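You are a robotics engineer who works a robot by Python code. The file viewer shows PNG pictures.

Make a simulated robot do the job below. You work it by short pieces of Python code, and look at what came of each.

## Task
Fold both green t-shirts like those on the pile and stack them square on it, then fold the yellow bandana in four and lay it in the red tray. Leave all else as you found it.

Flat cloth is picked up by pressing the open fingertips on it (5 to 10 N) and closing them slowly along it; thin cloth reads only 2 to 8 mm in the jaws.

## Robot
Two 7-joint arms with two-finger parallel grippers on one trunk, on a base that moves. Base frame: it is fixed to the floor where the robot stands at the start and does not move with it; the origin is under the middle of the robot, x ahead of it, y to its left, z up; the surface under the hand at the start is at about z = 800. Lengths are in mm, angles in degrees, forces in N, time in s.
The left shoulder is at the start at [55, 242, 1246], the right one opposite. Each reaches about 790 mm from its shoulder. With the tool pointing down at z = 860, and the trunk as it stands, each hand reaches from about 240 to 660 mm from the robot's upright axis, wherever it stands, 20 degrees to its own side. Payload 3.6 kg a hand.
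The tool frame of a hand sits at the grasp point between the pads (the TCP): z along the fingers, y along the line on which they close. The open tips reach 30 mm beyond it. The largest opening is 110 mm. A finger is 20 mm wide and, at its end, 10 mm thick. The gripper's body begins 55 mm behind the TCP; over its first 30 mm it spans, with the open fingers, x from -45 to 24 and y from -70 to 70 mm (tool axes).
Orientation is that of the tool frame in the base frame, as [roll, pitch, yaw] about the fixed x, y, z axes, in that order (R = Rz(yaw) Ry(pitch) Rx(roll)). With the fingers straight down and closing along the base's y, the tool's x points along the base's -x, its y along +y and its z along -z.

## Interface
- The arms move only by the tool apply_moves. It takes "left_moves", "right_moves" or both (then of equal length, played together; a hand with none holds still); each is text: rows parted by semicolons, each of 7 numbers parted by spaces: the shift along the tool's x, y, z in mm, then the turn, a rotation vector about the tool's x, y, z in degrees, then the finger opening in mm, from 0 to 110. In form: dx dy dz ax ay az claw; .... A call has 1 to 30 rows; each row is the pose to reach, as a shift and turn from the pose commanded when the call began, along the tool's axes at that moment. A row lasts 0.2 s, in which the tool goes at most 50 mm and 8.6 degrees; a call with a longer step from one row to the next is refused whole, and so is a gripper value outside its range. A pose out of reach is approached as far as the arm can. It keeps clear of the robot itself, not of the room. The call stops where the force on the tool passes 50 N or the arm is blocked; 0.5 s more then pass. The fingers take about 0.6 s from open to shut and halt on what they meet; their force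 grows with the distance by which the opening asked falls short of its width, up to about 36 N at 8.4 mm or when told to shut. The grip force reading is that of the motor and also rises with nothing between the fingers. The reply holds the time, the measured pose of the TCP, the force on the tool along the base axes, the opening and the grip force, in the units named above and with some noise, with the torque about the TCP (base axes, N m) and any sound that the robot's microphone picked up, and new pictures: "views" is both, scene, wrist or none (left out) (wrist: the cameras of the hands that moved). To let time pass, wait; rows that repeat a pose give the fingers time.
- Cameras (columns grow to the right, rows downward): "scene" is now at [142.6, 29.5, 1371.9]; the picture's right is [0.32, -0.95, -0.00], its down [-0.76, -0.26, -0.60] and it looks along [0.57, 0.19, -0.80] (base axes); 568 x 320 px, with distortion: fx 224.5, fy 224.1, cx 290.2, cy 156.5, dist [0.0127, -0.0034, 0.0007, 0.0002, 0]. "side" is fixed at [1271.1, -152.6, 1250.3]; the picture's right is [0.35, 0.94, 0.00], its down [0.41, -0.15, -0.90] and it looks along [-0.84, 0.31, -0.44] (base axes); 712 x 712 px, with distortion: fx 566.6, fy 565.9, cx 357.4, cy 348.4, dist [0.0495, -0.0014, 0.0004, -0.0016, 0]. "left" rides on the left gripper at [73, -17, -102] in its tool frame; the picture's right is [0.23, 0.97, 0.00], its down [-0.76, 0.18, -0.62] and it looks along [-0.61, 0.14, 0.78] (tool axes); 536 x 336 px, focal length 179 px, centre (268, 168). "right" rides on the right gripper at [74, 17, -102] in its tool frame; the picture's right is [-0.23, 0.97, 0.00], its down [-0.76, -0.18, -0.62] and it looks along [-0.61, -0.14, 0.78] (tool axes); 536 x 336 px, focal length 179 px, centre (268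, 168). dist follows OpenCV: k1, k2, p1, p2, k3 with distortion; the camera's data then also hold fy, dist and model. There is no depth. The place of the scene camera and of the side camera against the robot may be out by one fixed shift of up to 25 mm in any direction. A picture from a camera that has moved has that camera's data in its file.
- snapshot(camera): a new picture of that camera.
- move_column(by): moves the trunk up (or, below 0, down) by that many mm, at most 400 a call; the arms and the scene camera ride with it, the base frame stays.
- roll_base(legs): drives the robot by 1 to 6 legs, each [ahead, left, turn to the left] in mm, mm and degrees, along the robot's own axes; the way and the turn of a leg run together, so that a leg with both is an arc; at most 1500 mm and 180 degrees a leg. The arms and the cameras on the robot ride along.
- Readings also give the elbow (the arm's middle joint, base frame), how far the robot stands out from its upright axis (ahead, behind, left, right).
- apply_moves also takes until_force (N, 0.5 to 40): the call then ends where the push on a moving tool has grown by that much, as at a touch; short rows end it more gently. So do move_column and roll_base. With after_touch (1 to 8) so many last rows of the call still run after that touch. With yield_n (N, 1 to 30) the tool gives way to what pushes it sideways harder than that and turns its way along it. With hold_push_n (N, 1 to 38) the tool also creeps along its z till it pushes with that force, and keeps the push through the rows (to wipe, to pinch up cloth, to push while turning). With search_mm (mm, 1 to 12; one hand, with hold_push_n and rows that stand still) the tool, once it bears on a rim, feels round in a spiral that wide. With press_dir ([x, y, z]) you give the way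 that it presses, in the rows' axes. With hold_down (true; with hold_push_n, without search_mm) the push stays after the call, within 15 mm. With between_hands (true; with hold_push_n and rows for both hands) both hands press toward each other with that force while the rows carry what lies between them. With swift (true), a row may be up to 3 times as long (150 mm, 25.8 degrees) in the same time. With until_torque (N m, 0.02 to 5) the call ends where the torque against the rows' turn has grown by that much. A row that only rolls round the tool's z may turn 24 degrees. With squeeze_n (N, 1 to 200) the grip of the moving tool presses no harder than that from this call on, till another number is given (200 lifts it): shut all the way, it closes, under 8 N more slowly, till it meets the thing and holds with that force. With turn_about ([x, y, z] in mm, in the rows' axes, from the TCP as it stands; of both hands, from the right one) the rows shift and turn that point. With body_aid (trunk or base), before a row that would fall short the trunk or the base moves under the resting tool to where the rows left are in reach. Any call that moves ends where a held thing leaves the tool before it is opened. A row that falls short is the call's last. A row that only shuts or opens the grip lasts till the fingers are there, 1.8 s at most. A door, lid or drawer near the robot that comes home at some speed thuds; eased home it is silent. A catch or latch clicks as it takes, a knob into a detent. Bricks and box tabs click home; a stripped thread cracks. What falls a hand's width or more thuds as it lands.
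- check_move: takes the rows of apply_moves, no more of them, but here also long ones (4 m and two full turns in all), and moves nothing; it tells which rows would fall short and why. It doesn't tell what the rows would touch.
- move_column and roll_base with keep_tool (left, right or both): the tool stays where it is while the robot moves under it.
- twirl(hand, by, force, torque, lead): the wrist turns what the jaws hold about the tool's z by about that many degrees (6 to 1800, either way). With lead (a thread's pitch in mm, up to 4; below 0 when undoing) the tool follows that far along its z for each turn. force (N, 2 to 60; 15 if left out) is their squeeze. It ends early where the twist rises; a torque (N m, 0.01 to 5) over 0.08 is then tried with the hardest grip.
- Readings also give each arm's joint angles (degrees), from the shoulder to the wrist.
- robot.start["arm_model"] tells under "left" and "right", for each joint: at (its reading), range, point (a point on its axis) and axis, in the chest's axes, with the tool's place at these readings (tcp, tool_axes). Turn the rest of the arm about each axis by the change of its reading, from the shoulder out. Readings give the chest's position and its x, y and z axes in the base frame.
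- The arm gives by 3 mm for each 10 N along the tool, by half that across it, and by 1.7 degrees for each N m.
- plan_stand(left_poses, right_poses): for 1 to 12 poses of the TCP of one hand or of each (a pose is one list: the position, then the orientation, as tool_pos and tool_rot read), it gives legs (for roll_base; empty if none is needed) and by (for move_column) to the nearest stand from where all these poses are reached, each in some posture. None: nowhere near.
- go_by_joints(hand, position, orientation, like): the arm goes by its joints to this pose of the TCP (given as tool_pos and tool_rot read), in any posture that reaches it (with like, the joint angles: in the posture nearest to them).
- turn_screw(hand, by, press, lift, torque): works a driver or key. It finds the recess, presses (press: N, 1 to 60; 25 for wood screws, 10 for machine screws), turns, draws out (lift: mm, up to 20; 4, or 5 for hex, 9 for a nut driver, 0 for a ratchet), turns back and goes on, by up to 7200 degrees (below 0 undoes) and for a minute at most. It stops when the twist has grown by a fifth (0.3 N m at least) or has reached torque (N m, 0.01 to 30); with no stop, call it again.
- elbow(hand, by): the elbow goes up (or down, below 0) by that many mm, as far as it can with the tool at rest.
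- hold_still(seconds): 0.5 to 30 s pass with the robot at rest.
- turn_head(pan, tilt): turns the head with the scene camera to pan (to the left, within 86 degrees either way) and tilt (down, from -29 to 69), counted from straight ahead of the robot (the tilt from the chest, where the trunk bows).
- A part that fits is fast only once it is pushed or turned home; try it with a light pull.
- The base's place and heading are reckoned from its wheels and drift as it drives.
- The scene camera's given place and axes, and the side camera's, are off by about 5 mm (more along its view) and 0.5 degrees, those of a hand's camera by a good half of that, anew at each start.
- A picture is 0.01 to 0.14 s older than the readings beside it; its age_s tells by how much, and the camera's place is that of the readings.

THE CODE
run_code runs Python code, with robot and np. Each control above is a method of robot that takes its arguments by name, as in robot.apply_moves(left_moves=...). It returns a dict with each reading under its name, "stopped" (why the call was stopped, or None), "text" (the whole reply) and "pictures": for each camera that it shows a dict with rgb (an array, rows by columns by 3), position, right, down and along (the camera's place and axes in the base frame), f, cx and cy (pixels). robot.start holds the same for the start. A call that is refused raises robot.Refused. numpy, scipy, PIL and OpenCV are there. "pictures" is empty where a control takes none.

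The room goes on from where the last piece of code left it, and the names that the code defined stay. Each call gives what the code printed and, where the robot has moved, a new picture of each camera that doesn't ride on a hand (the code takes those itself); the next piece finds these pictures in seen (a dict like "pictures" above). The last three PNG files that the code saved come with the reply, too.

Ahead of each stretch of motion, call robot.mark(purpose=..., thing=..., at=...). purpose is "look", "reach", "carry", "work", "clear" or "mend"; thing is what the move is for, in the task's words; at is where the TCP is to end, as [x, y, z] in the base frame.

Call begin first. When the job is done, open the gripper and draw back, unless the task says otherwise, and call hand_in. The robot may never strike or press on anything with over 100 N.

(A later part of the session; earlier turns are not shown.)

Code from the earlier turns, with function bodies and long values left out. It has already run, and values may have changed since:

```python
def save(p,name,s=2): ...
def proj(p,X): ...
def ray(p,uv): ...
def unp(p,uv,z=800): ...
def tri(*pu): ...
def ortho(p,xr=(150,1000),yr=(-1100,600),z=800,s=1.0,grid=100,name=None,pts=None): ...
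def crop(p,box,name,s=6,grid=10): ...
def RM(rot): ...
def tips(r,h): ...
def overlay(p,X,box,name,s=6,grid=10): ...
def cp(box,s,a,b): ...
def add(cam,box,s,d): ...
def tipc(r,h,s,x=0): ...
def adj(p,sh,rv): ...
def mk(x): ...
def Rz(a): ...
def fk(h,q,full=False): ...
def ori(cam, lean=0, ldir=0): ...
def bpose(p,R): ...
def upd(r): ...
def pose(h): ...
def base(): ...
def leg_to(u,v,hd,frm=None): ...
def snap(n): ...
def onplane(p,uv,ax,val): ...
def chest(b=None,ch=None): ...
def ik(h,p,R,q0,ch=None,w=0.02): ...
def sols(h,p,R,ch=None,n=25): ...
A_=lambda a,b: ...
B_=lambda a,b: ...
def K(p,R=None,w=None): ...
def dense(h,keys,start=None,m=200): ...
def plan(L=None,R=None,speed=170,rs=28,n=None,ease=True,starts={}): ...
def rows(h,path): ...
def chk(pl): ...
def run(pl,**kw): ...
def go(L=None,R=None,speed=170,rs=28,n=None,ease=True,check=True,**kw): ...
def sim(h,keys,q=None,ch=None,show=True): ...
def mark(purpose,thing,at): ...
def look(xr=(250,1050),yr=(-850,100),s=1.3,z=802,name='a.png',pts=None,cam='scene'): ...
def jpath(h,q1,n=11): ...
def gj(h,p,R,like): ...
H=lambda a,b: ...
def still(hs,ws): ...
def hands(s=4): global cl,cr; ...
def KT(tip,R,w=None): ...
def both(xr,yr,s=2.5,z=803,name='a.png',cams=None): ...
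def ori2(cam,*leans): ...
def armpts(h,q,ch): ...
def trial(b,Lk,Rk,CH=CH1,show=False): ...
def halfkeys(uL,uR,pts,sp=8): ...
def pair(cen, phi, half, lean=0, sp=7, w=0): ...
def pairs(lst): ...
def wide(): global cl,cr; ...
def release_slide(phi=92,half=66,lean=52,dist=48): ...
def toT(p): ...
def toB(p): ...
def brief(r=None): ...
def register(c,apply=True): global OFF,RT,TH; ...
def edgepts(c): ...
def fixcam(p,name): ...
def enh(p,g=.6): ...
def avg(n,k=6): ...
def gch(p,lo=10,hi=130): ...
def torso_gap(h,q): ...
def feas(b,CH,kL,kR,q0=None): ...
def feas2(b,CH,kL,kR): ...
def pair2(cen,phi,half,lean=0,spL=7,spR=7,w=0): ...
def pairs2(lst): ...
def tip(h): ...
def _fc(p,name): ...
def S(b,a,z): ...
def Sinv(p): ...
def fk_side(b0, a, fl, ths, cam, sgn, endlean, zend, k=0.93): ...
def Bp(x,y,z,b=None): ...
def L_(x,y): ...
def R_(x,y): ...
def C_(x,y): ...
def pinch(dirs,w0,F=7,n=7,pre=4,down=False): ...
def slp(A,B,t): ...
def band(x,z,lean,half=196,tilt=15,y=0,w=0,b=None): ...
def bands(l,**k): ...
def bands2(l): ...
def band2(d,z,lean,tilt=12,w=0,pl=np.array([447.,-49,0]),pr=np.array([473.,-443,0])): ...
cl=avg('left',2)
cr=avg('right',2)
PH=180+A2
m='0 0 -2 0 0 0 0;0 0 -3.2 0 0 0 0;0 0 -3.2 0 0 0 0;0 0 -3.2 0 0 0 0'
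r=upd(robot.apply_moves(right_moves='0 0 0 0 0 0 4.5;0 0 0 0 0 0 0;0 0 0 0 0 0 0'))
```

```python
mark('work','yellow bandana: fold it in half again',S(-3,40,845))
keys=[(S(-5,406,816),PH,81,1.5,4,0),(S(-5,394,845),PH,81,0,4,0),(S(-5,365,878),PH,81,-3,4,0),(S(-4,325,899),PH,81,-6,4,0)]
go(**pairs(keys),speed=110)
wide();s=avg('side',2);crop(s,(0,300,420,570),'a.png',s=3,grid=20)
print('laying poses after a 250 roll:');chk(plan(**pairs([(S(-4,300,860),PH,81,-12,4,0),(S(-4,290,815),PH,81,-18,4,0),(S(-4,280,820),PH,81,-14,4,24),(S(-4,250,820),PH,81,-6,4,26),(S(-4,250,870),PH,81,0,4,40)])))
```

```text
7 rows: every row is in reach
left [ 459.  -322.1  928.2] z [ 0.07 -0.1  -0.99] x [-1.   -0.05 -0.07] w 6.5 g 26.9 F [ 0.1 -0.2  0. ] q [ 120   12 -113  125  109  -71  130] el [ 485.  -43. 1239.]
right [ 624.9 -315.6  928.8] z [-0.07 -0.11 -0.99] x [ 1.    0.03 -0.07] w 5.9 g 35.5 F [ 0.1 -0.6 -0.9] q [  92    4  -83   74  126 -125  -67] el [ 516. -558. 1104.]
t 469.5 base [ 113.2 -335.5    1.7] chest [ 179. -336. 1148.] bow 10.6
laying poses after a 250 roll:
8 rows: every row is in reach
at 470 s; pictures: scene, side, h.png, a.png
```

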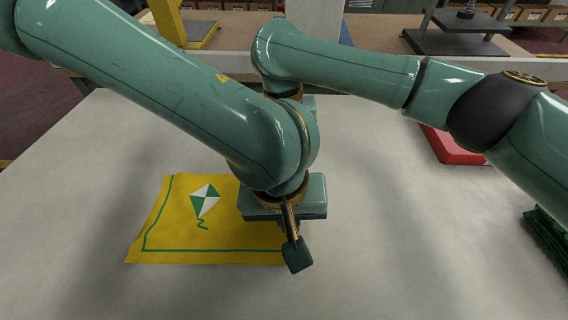

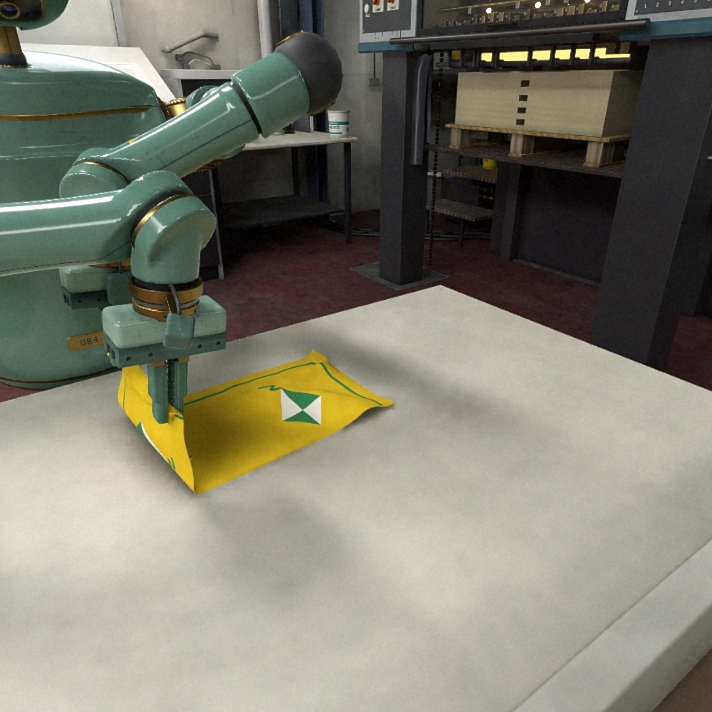

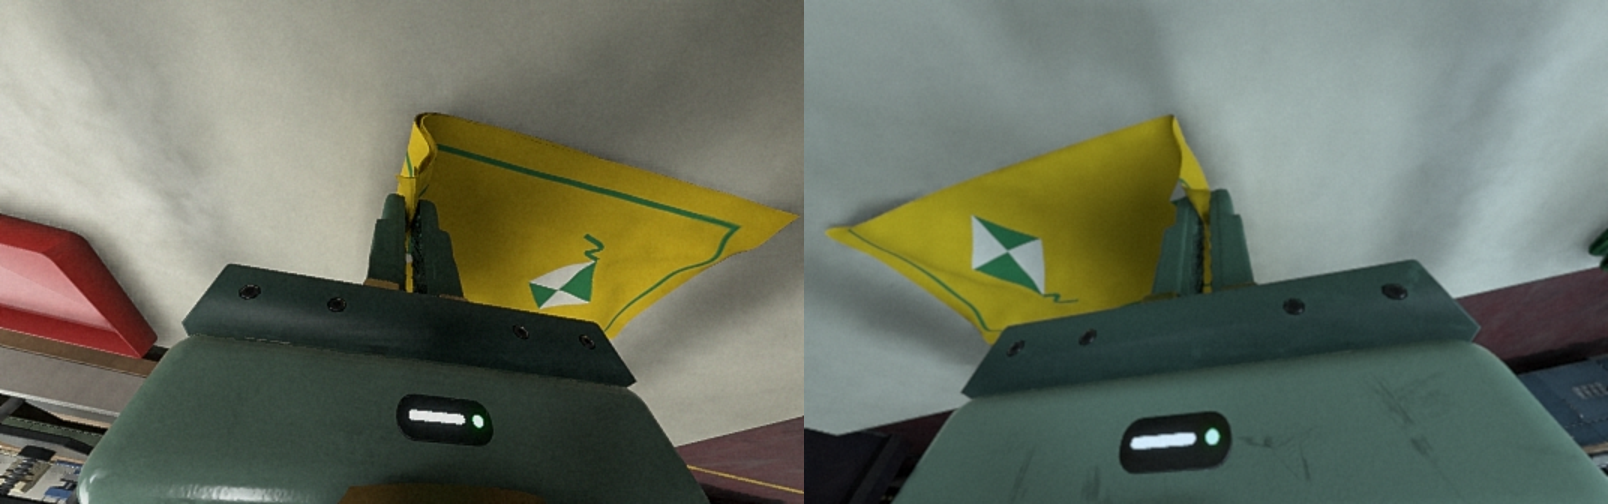

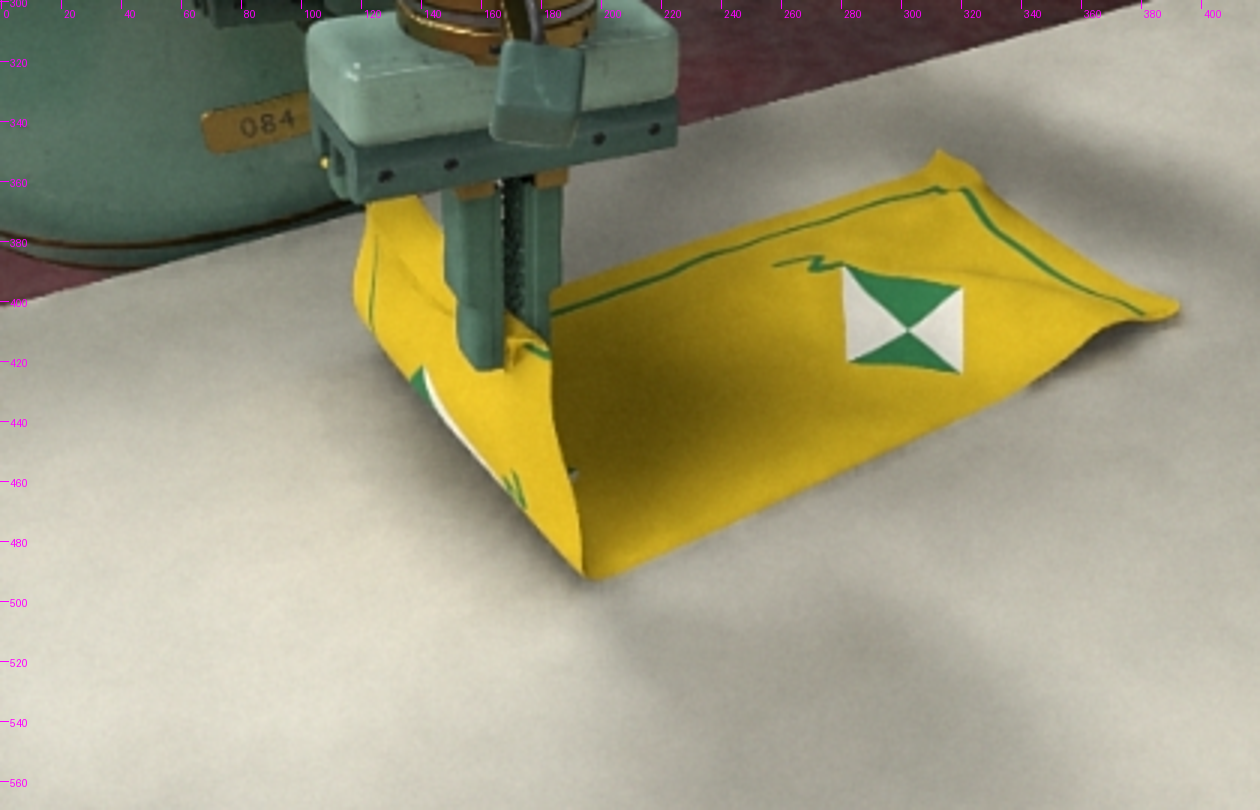

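```python
import inspect
print(base(), tip('left'), tip('right'))
```

```text
[ 113.22 -335.49    1.67] [ 461.2  -325.15  898.44] [ 622.8  -318.8   899.04]
at 470 s; pictures: none, as the robot has not moved
```

```python
mark('work','yellow bandana',S(-4,75,929))
r=upd(robot.roll_base(legs=[[0,250,0]]));brief(r)
c=snap('scene');register(c)
print(Sinv(tip('left')),Sinv(tip('right')))
c=look(xr=(300,800),yr=(-450,150),s=1.8)
wide()
```

```text
left [452.2 -74.1 928.6] z [ 0.07 -0.1  -0.99] x [-1.   -0.05 -0.07] w 6.5 g 26.7 F [ 1.1 -0.3 -0.2] q [ 120   13 -113  125  109  -70  131] el [ 480.  205. 1239.]
right [618.9 -68.5 928.4] z [-0.07 -0.1  -0.99] x [ 1.    0.03 -0.07] w 5.9 g 36.3 F [-0.7 -0.7 -0.1] q [  92    4  -83   73  126 -125  -67] el [ 508. -310. 1104.]
t 471.7 base [105.7 -86.    1.4] chest [ 173.  -87. 1148.] bow 10.6
reg [ 1.55 -9.86 -0.26] {'near': (0, 0.0), 'far': (8, 0.0), 'left': (19, 0.0), 'right': (0, 0.0)}
[-81.  89.] [81.4 90.6]
at 472 s; pictures: scene, side, a.png, h.png
```

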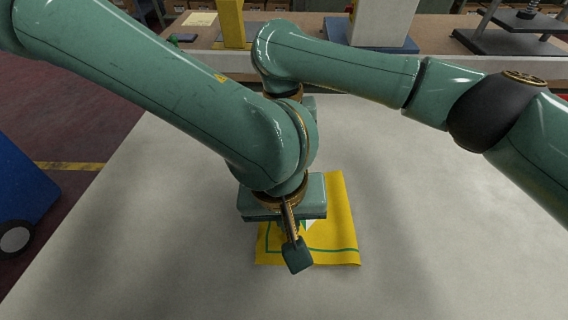

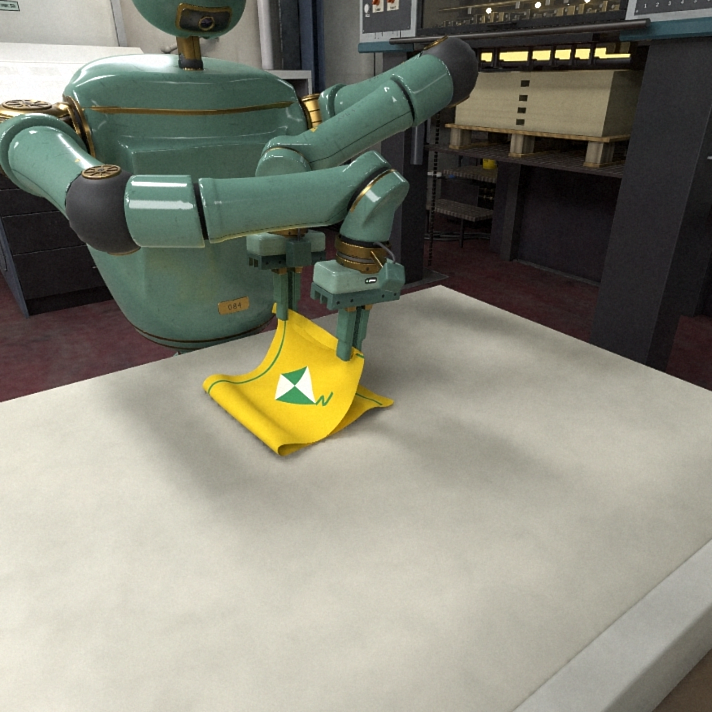

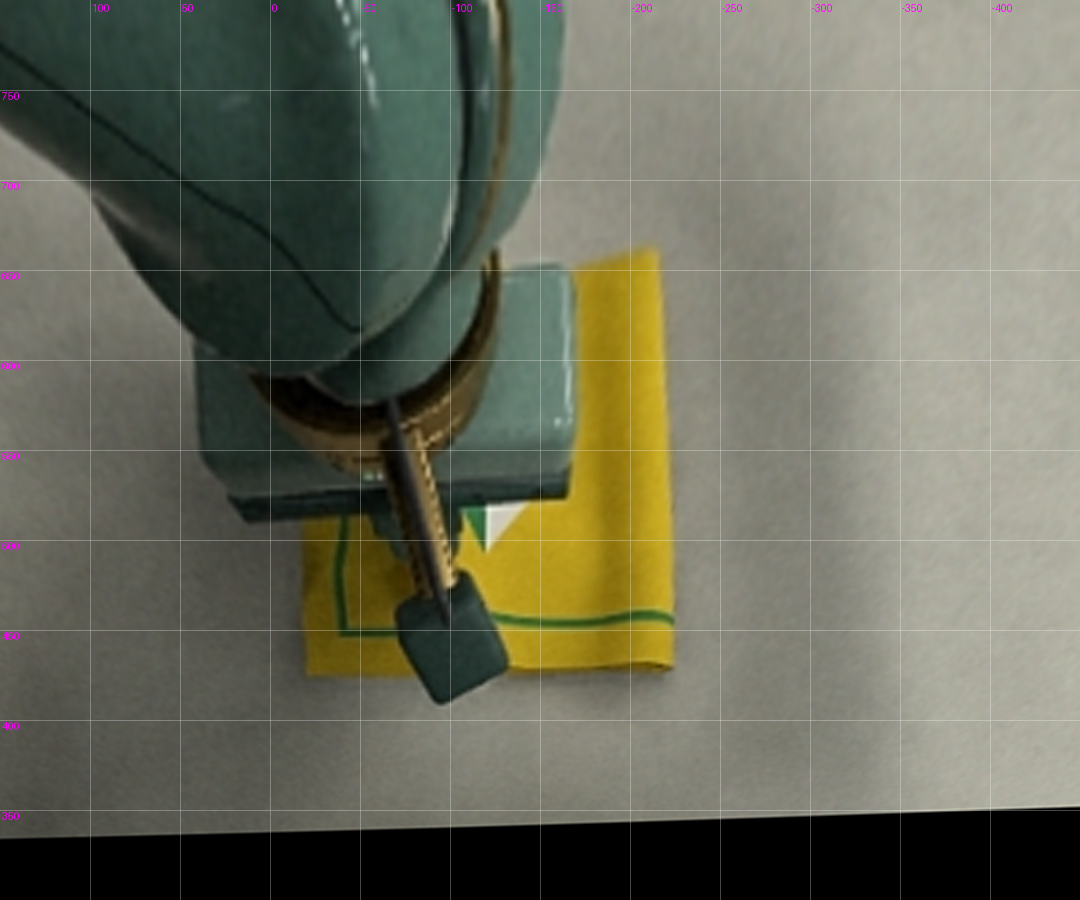

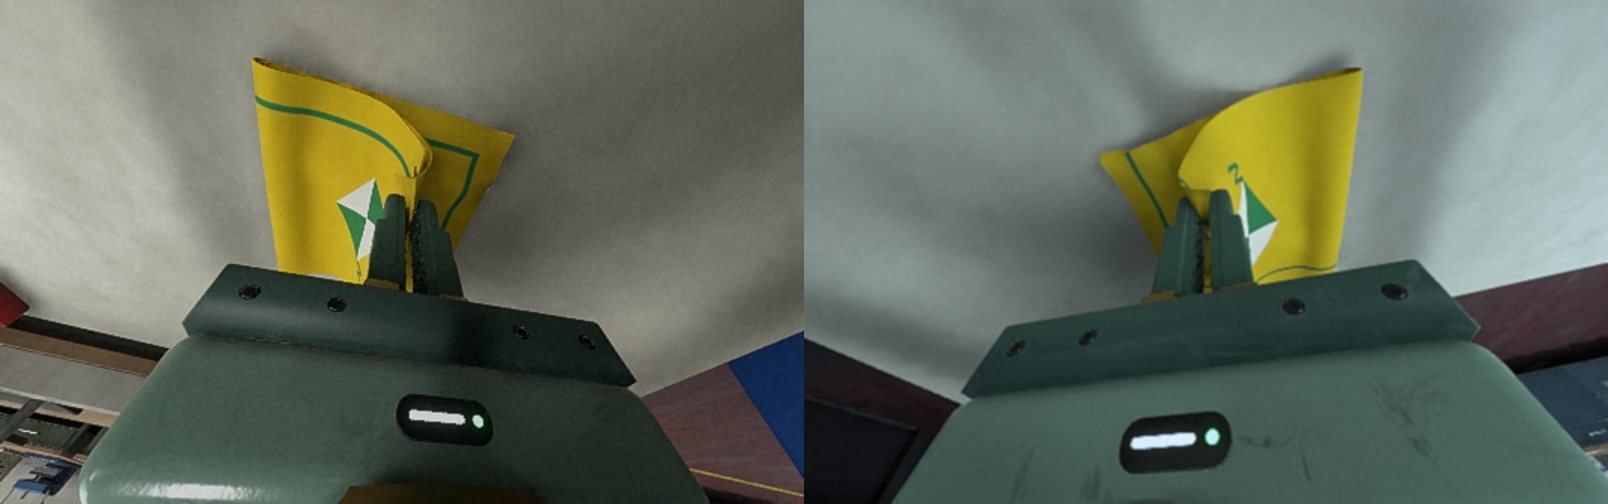

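```python
both([(380,560),(520,700)],[(-260,40),(-260,40)],s=2.6,z=803)
def uvp(x,y,i): return ((x-804*i)/1.5,y/1.5)
for nm,c_,p in (('L corner',cl,uvp(515,135,0)),('L fold',cl,uvp(253,60,0)),('R corner',cr,uvp(1101,155,1)),('R fold',cr,uvp(1362,70,1))):
    q=onplane(c_,p,2,804 if 'corner' in nm else 815);print(nm,q.round(1),Sinv(q).round(1))
print(Sinv(tip('left')),Sinv(tip('right')))
```

```text
L corner [421.4 -22.5 804. ] [-112.5   21. ]
L fold [ 426.3 -217.4  815. ] [-115.5  215.9]
R corner [629.7 -11.4 804. ] [96.  18.3]
R fold [ 645.5 -213.1  815. ] [103.7 220.4]
[-81.  89.] [81.4 90.6]
at 472 s; pictures: a.png
```

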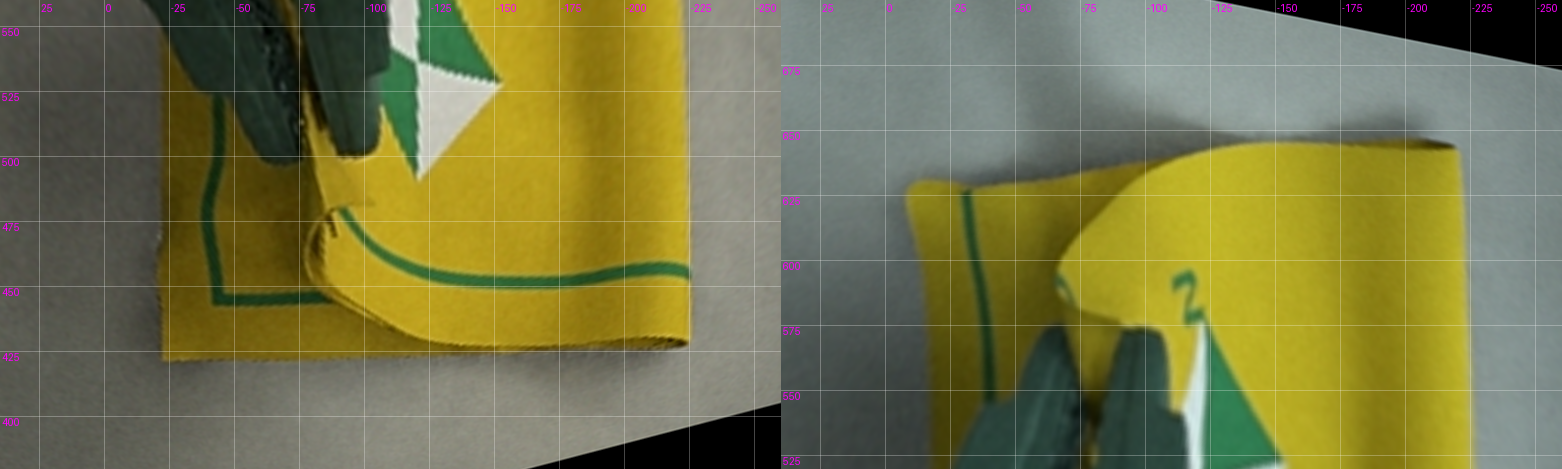

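```python
H2=S(-6,20,0);print(H2,Sinv(tip('left')),Sinv(tip('right')))
kp=[(S(2,108,950),PH,81,-6,4,0),(S(0,150,974),PH,81,-4,4,0),(S(0,192,974),PH,81,-4,4,0)]
pl=plan(**pairs(kp),speed=130);print(chk(pl),len(pl['left']))
mark('mend','yellow bandana',S(0,192,1004))
r=run(pl)
wide();c=snap('side');crop(c,(170,220,430,480),'a.png',3.5)
```

```text
[527.81 -17.22   0.  ] [-75.  69.] [87.4 70.6]
7 rows: every row is in reach
True 7
left [ 451.8 -209.8 1003.9] z [ 0.07 -0.07 -1.  ] x [-1.   -0.05 -0.07] w 6.5 g 26.6 F [ 1.1 -0.4 -0.6] q [ 129   -8 -103  101  133  -79  127] el [ 461.   78. 1282.]
right [ 618.1 -202.5 1004.6] z [-0.06 -0.07 -1.  ] x [ 1.    0.03 -0.07] w 5.9 g 36.2 F [-0.5 -0.4 -0.2] q [ 101   26  -82   92  140 -130  -67] el [ 494. -441. 1152.]
t 473.6 base [106.9 -96.3   1.2] chest [ 174.  -97. 1148.] bow 10.6
at 474 s; pictures: scene, side, h.png, a.png
```

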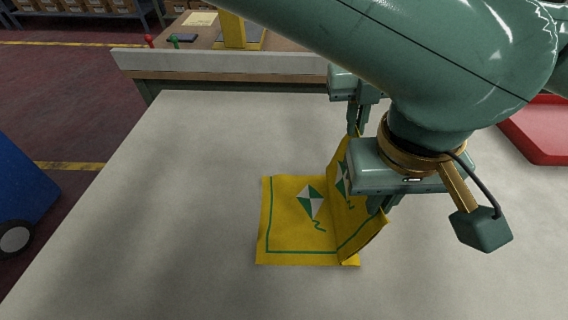

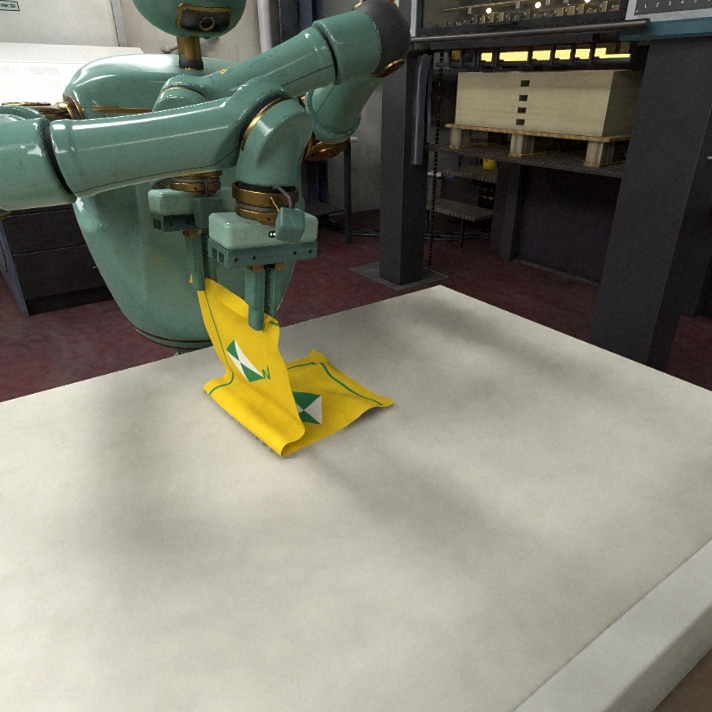

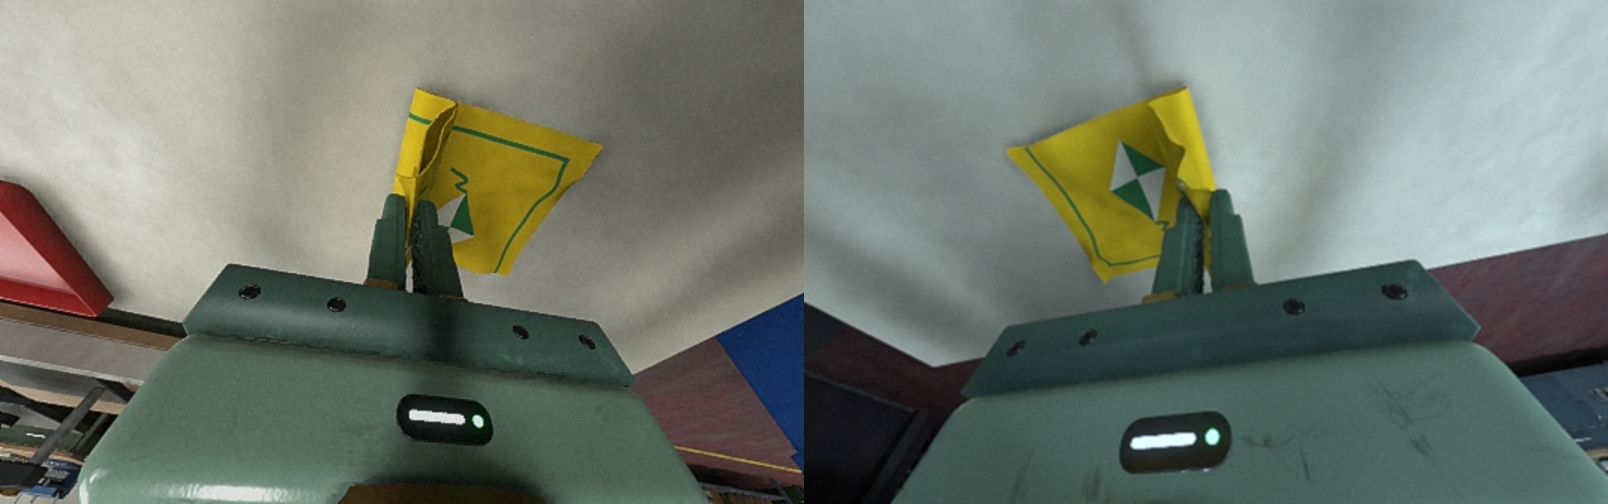

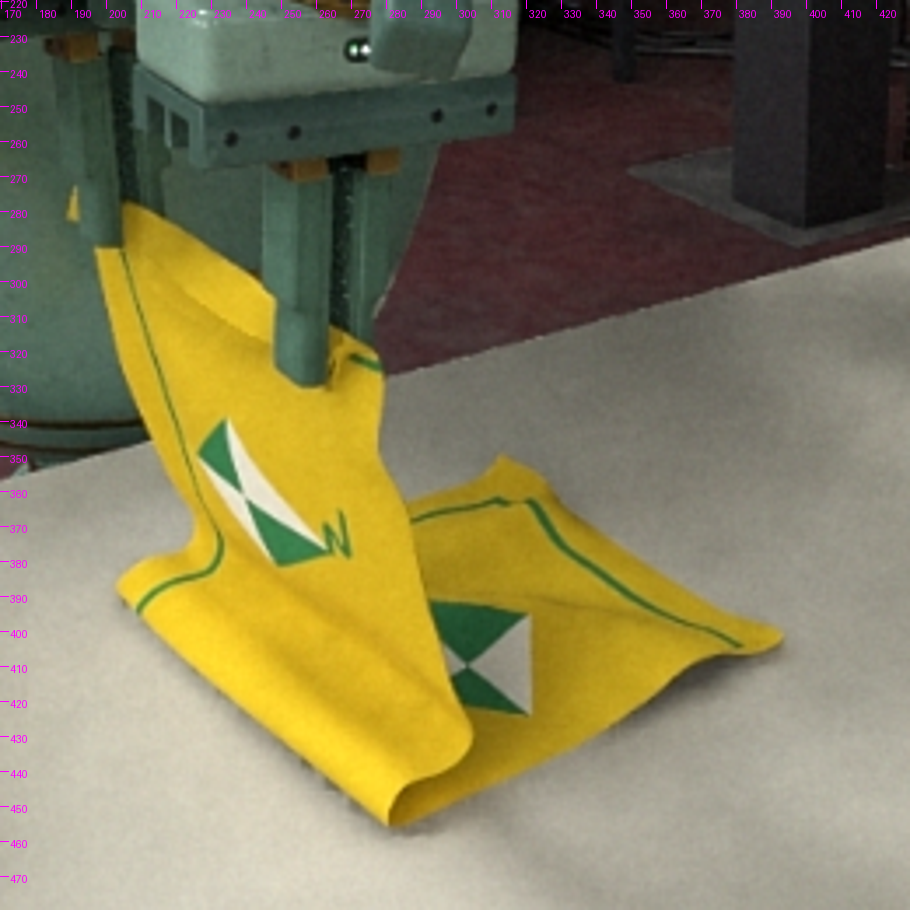

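```python
kp=[(S(0,205,997),PH,81,-2,4,0),(S(0,228,1001),PH,81,0,4,0)]
pl=plan(**pairs(kp),speed=90);print(chk(pl),len(pl['left']))
mark('mend','yellow bandana',S(0,228,1031))
r=run(pl)
wide();c=snap('side');crop(c,(170,220,430,480),'a.png',3.5)
```

```text
4 rows: every row is in reach
True 4
left [ 453.4 -247.5 1031. ] z [ 0.07  0.   -1.  ] x [-1.   -0.03 -0.07] w 6.5 g 26.9 F [ 0.2 -0.6 -0.9] q [ 132  -17 -101   88  143  -88  124] el [ 442.   33. 1290.]
right [ 619.8 -242.3 1030.4] z [-0.07  0.   -1.  ] x [ 1.    0.04 -0.07] w 6.2 g 36.2 F [-0.2 -0.4 -0.7] q [ 102   33  -79   94  144 -131  -71] el [ 478. -479. 1159.]
t 475.5 base [106.9 -96.3   1.2] chest [ 174.  -97. 1148.] bow 10.6
at 477 s; pictures: scene, side, h.png, a.png
```

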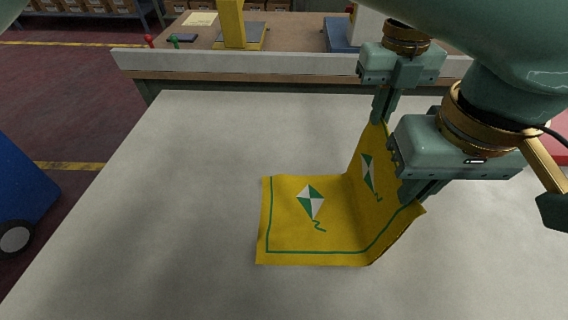

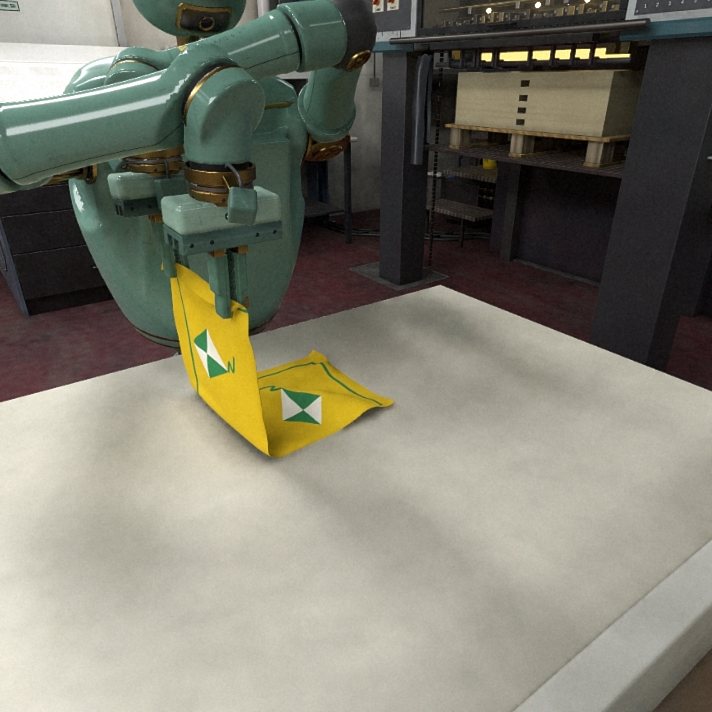

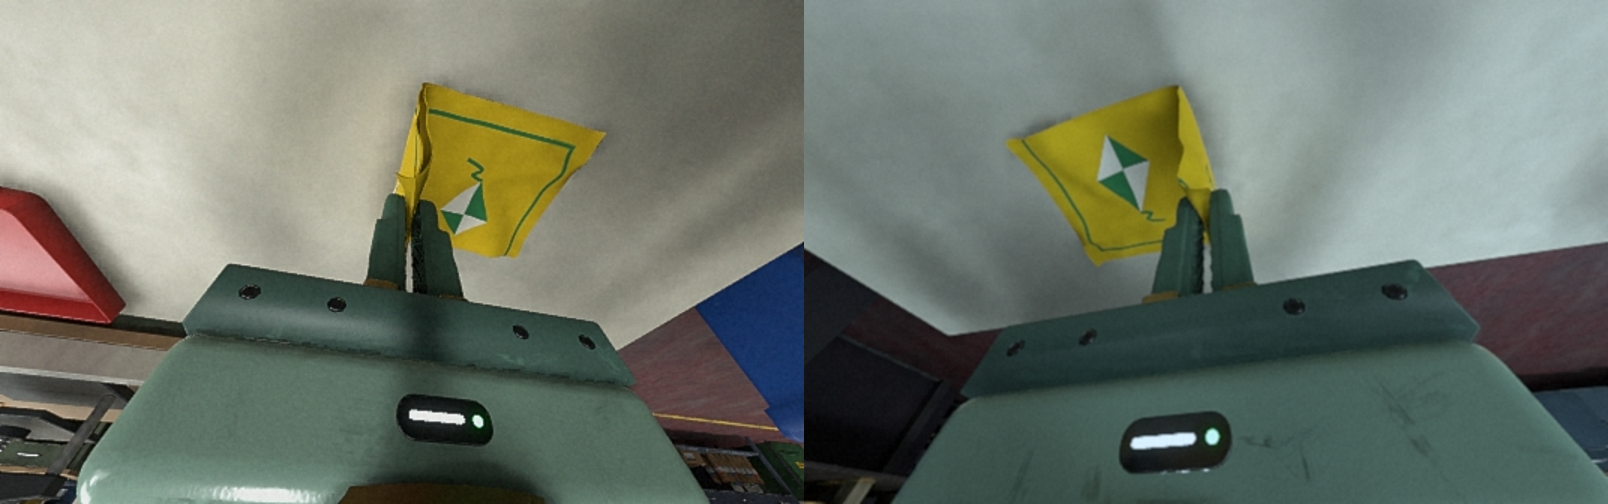

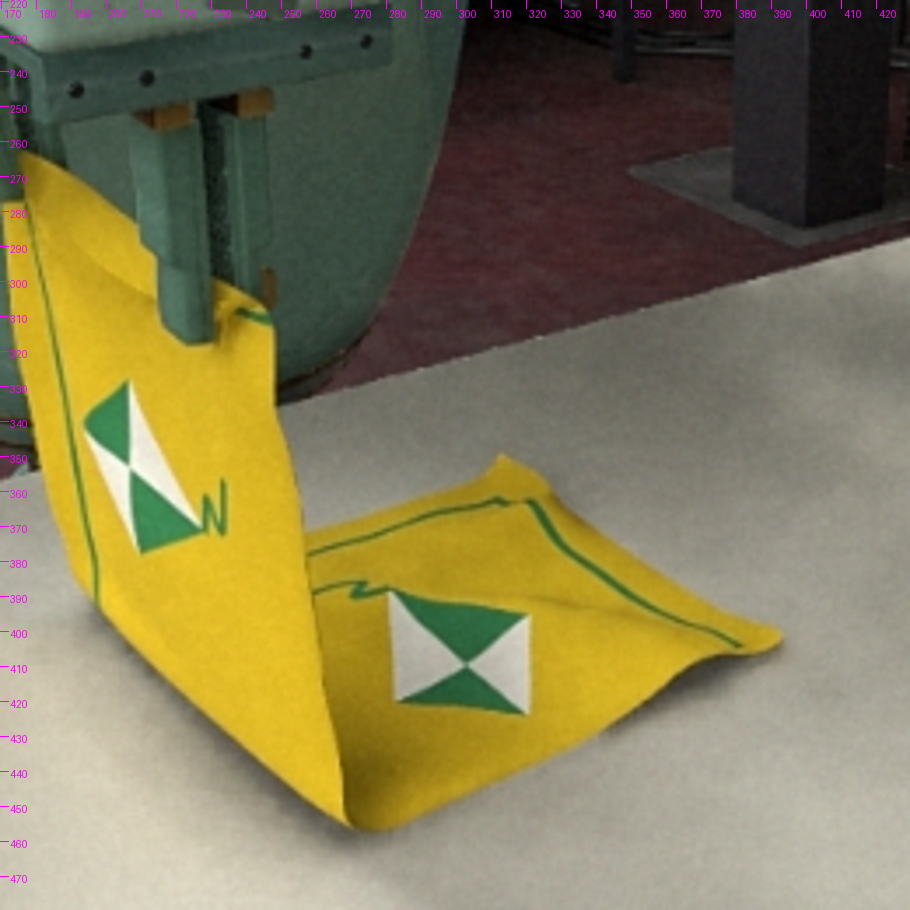

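```python
kp=[(S(0,186,955),PH,81,-4,4,0),(S(0,126,898),PH,81,-9,4,0),(S(0,76,848),PH,81,-14,4,0),(S(0,50,822),PH,81,-17,4,0)]
pl=plan(**pairs(kp),speed=130);print(chk(pl),len(pl['left']))
mark('work','yellow bandana',S(0,42,850))
r=run(pl)
wide();c=snap('side');crop(c,(190,260,430,480),'b.png',3.5)
both([(390,540),(520,670)],[(-260,30),(-260,30)],s=2.6,z=808)
print(Sinv(tip('left')),Sinv(tip('right')))
```

```text
12 rows: every row is in reach
True 12
left [445.8 -62.4 850.7] z [ 0.07 -0.29 -0.96] x [-1.   -0.06 -0.06] w 6.2 g 26.8 F [ 1.4 -0.5 -0.2] q [ 108   21 -122  130   79  -58  134] el [ 485.  241. 1170.]
right [611.7 -55.8 850. ] z [-0.05 -0.3  -0.95] x [ 1.    0.02 -0.06] w 5.9 g 36.2 F [-0.6 -1.2  0.3] q [  86   -9  -90   58  118 -127  -69] el [ 490. -255. 1067.]
t 484.6 base [106.9 -96.4   1.2] chest [ 174.  -97. 1149.] bow 10.6
[-81.9  50.5] [80.3 50.7]
at 485 s; pictures: scene, side, h.png, b.png, a.png
```

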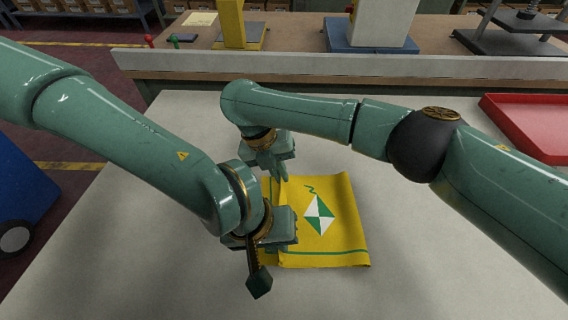

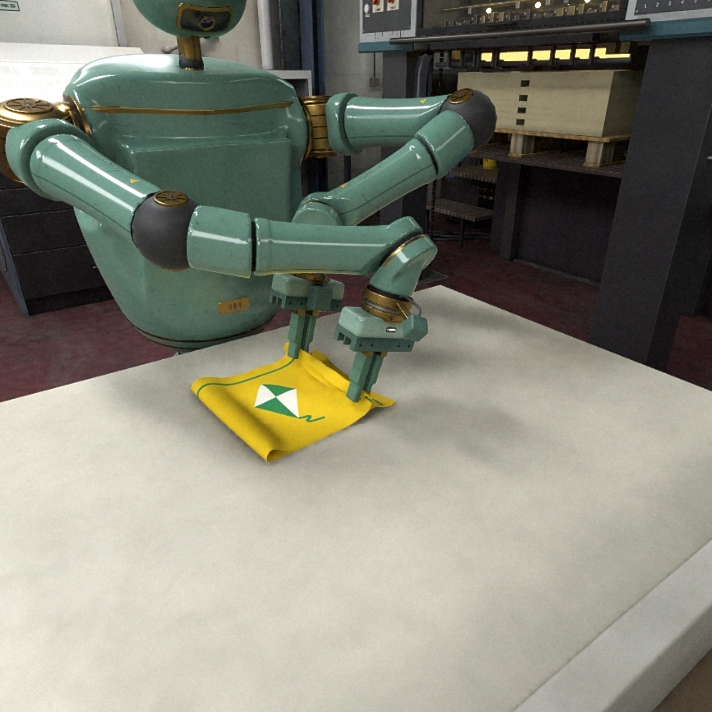

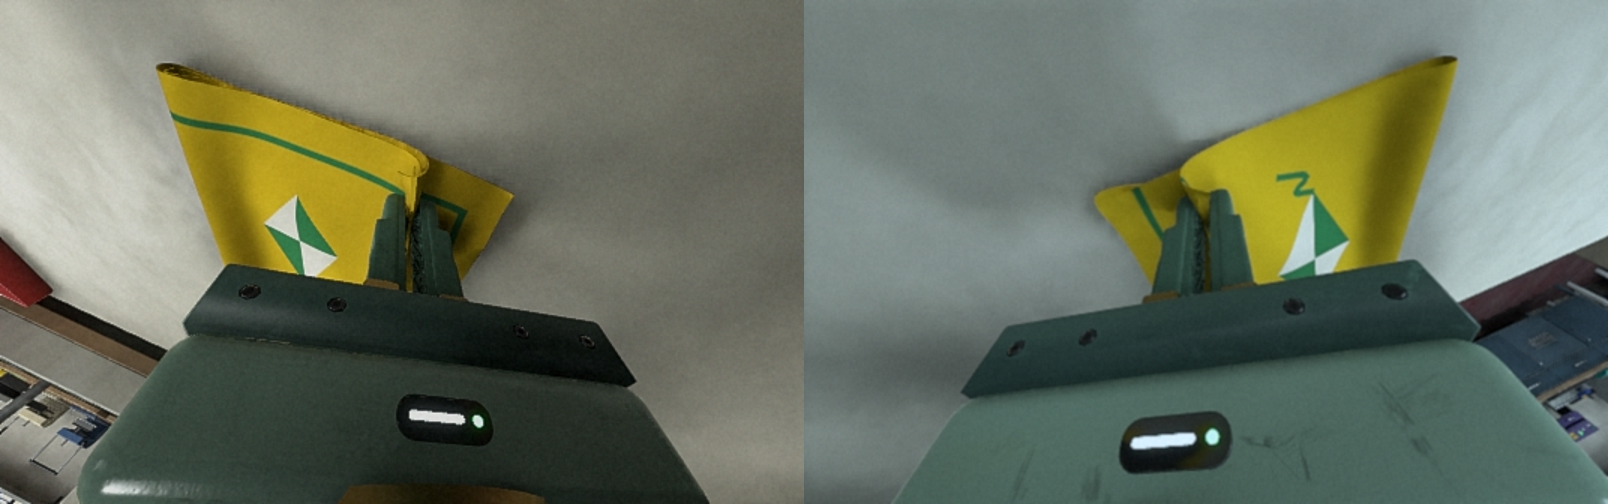

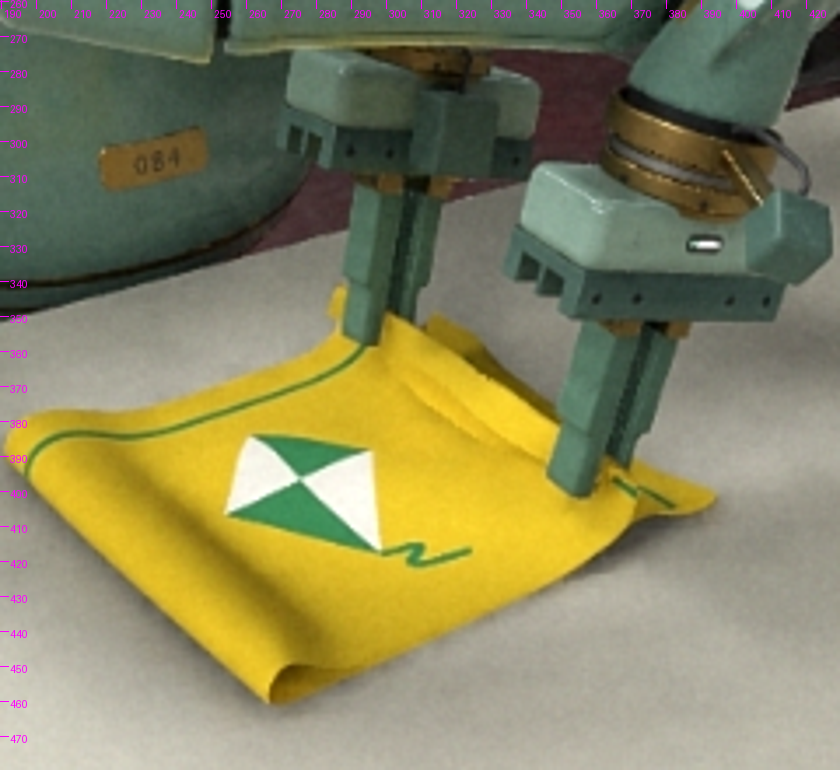

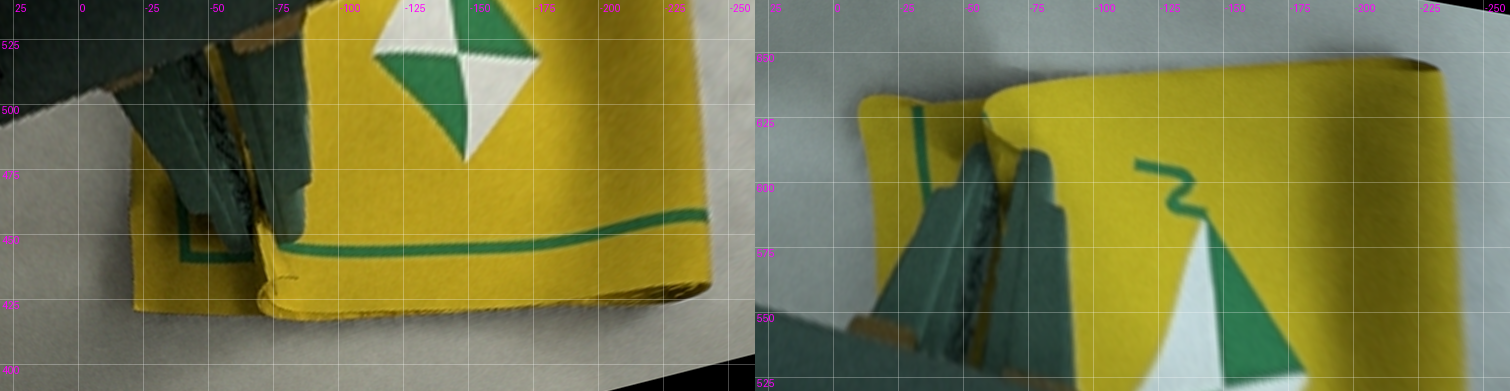

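```python
mark('work','yellow bandana',S(0,31,845))
r=go(**pairs([(S(0,39,816),PH,81,-18,4,0)]),speed=60)
mark('clear','yellow bandana',S(0,-10,910))
kp=[(S(0,34,818),PH,81,-16,4,22),(S(0,24,819),PH,81,-13,4,26),(S(0,-8,821),PH,81,-6,4,26),(S(0,-14,840),PH,81,-3,4,30),(S(0,-10,885),PH,81,0,4,40)]
pl=plan(**pairs(kp),speed=70,rs=18);print(chk(pl),len(pl['left']))
pl={h:[(pose(h)[0],pose(h)[1],20)]+[(p,R,max(w,22)) for p,R,w in v] for h,v in pl.items()}
r=run(pl)
wide();c=snap('side');crop(c,(180,300,420,480),'b.png',4)
both([(390,560),(500,670)],[(-260,30),(-260,30)],s=2.6,z=808)
```

```text
2 rows: every row is in reach
left [446.2 -49.5 844.6] z [ 0.08 -0.3  -0.95] x [-1.   -0.06 -0.06] w 6.2 g 27.0 F [ 0.7 -0.4  0.1] q [ 107   24 -123  131   76  -57  133] el [ 479.  258. 1162.]
right [612.4 -43.5 844.9] z [-0.06 -0.31 -0.95] x [ 1.    0.02 -0.07] w 5.9 g 36.0 F [-0.2 -1.1  0.1] q [  85  -12  -90   52  117 -127  -70] el [ 484. -235. 1065.]
t 485.4 base [106.9 -96.3   1.2] chest [ 174.  -96. 1149.] bow 10.6
10 rows: every row is in reach
True 10
left [443.5 -10.2 915.5] z [ 0.08 -0.   -1.  ] x [-1.   -0.04 -0.07] w 40.5 g 0.1 F [-0.  -0.2 -0.4] q [ 126   19 -123  134  106  -68  129] el [ 466.  230. 1263.]
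right [610.1  -2.9 914.3] z [-0.07 -0.01 -1.  ] x [ 1.    0.04 -0.07] w 40.0 g 0.1 F [ 0.2 -0.1 -0.4] q [  88   -8  -79   63  118 -120  -72] el [ 497. -262. 1086.]
t 492.9 base [106.9 -96.3   1.2] chest [ 174.  -96. 1149.] bow 10.6
at 493 s; pictures: scene, side, h.png, b.png, a.png
```

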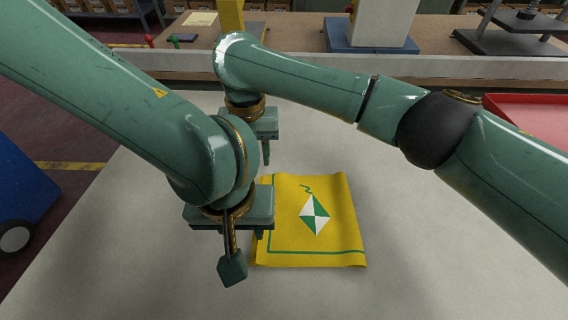

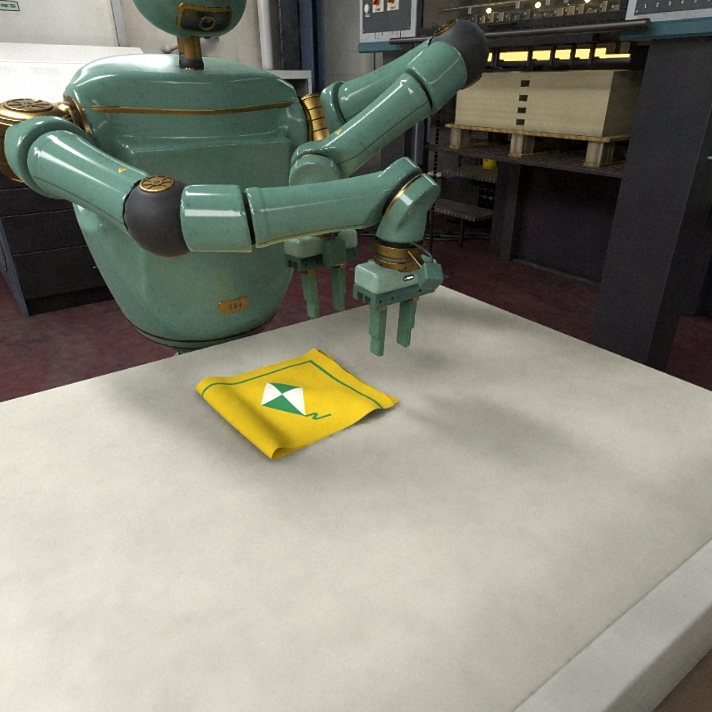

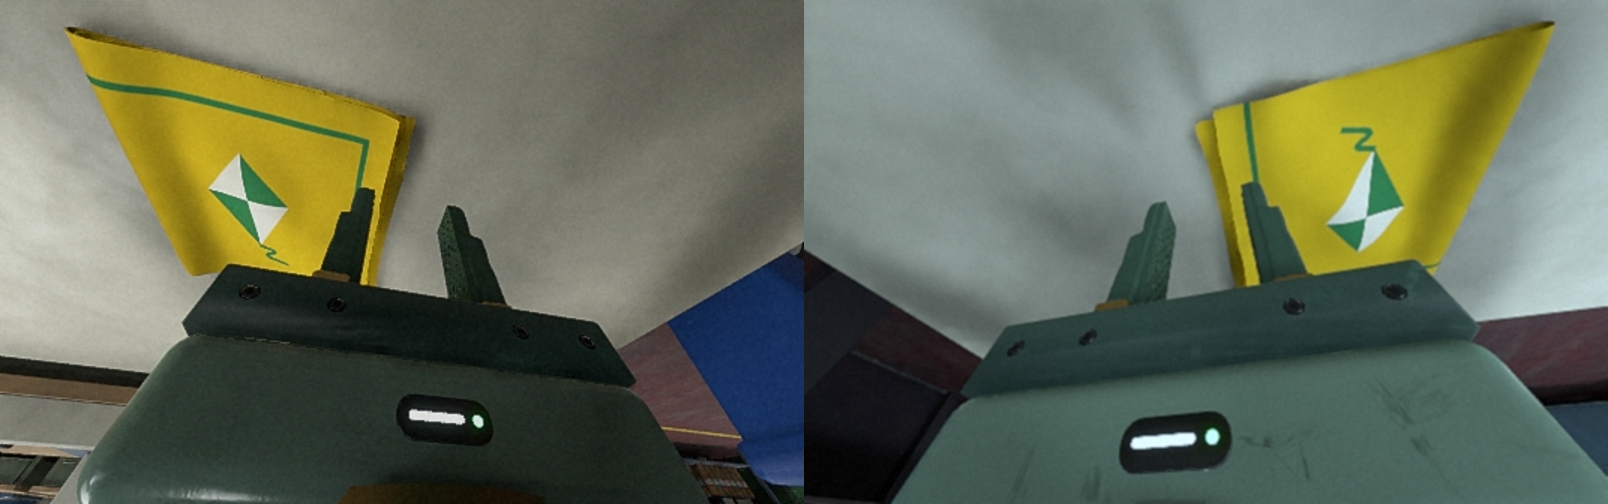

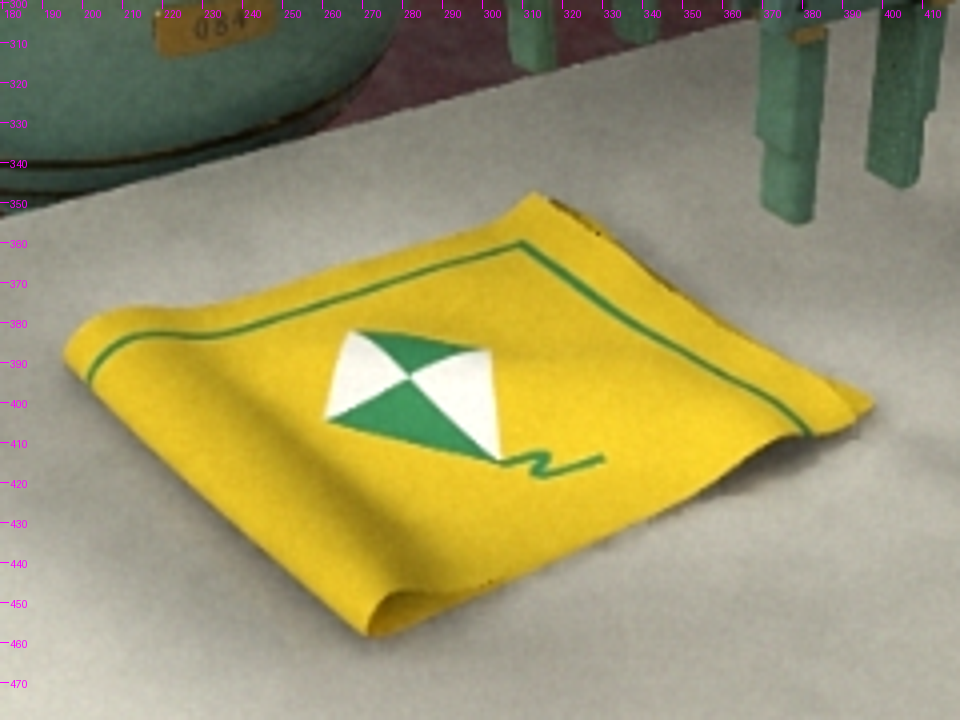

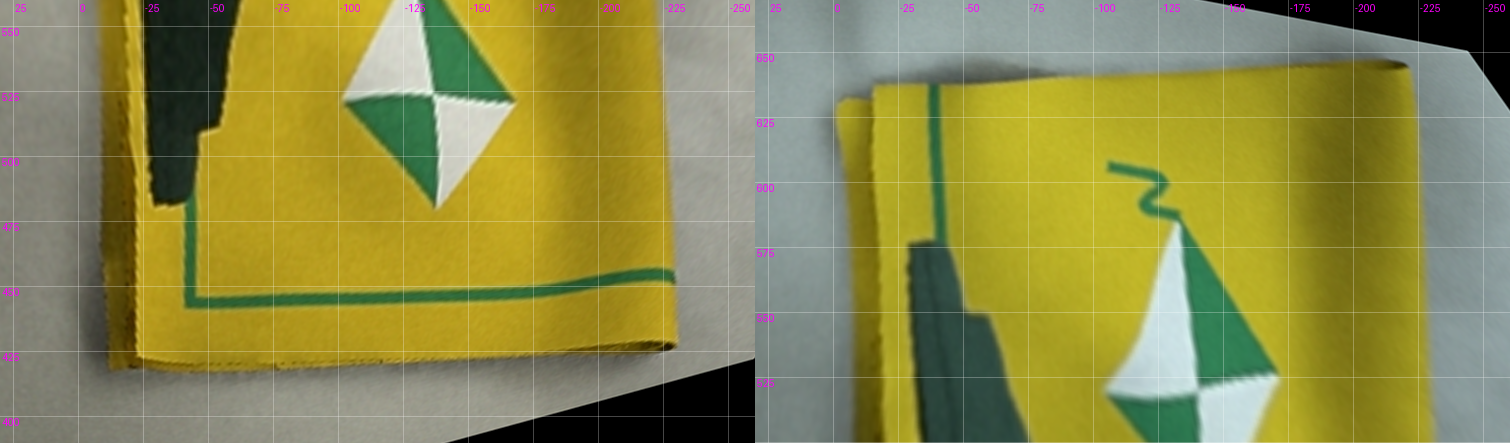

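```python
H2=np.array([535.,-224,0])
kp=[(S(0,-120,885),PH,80,1,4,48),(S(0,-35,862),PH,78,3,4,50),(S(0,-15,832),PH,78,3,4,50)]
pl=plan(**pairs(kp),speed=170);print(chk(pl),len(pl['left']))
mark('reach','yellow bandana',S(0,-13,838))
r=run(pl)
wide();c=snap('side');crop(c,(160,280,420,480),'b.png',4)
both([(390,540),(530,680)],[(-260,10),(-260,10)],s=2.8,z=810)
print(Sinv(tip('left')),Sinv(tip('right')))
```

```text
8 rows: every row is in reach
True 8
left [ 454.6 -214.7  861.1] z [ 0.07  0.06 -1.  ] x [-1.   -0.04 -0.07] w 49.4 g 0.1 F [-0.1 -0.6  0.2] q [ 109  -17 -114   92  117  -81  131] el [ 478.   34. 1174.]
right [ 614.  -208.5  862.3] z [-0.07  0.05 -1.  ] x [ 1.    0.04 -0.07] w 48.9 g 0.1 F [ 0.2 -0.  -0.7] q [  77   29  -74   93  113 -116  -82] el [ 467. -458. 1038.]
t 495.0 base [106.9 -96.4   1.2] chest [ 174.  -97. 1148.] bow 10.6
[-77.9 -14.2] [ 77.4 -14. ]
at 495 s; pictures: scene, side, h.png, b.png, a.png
```

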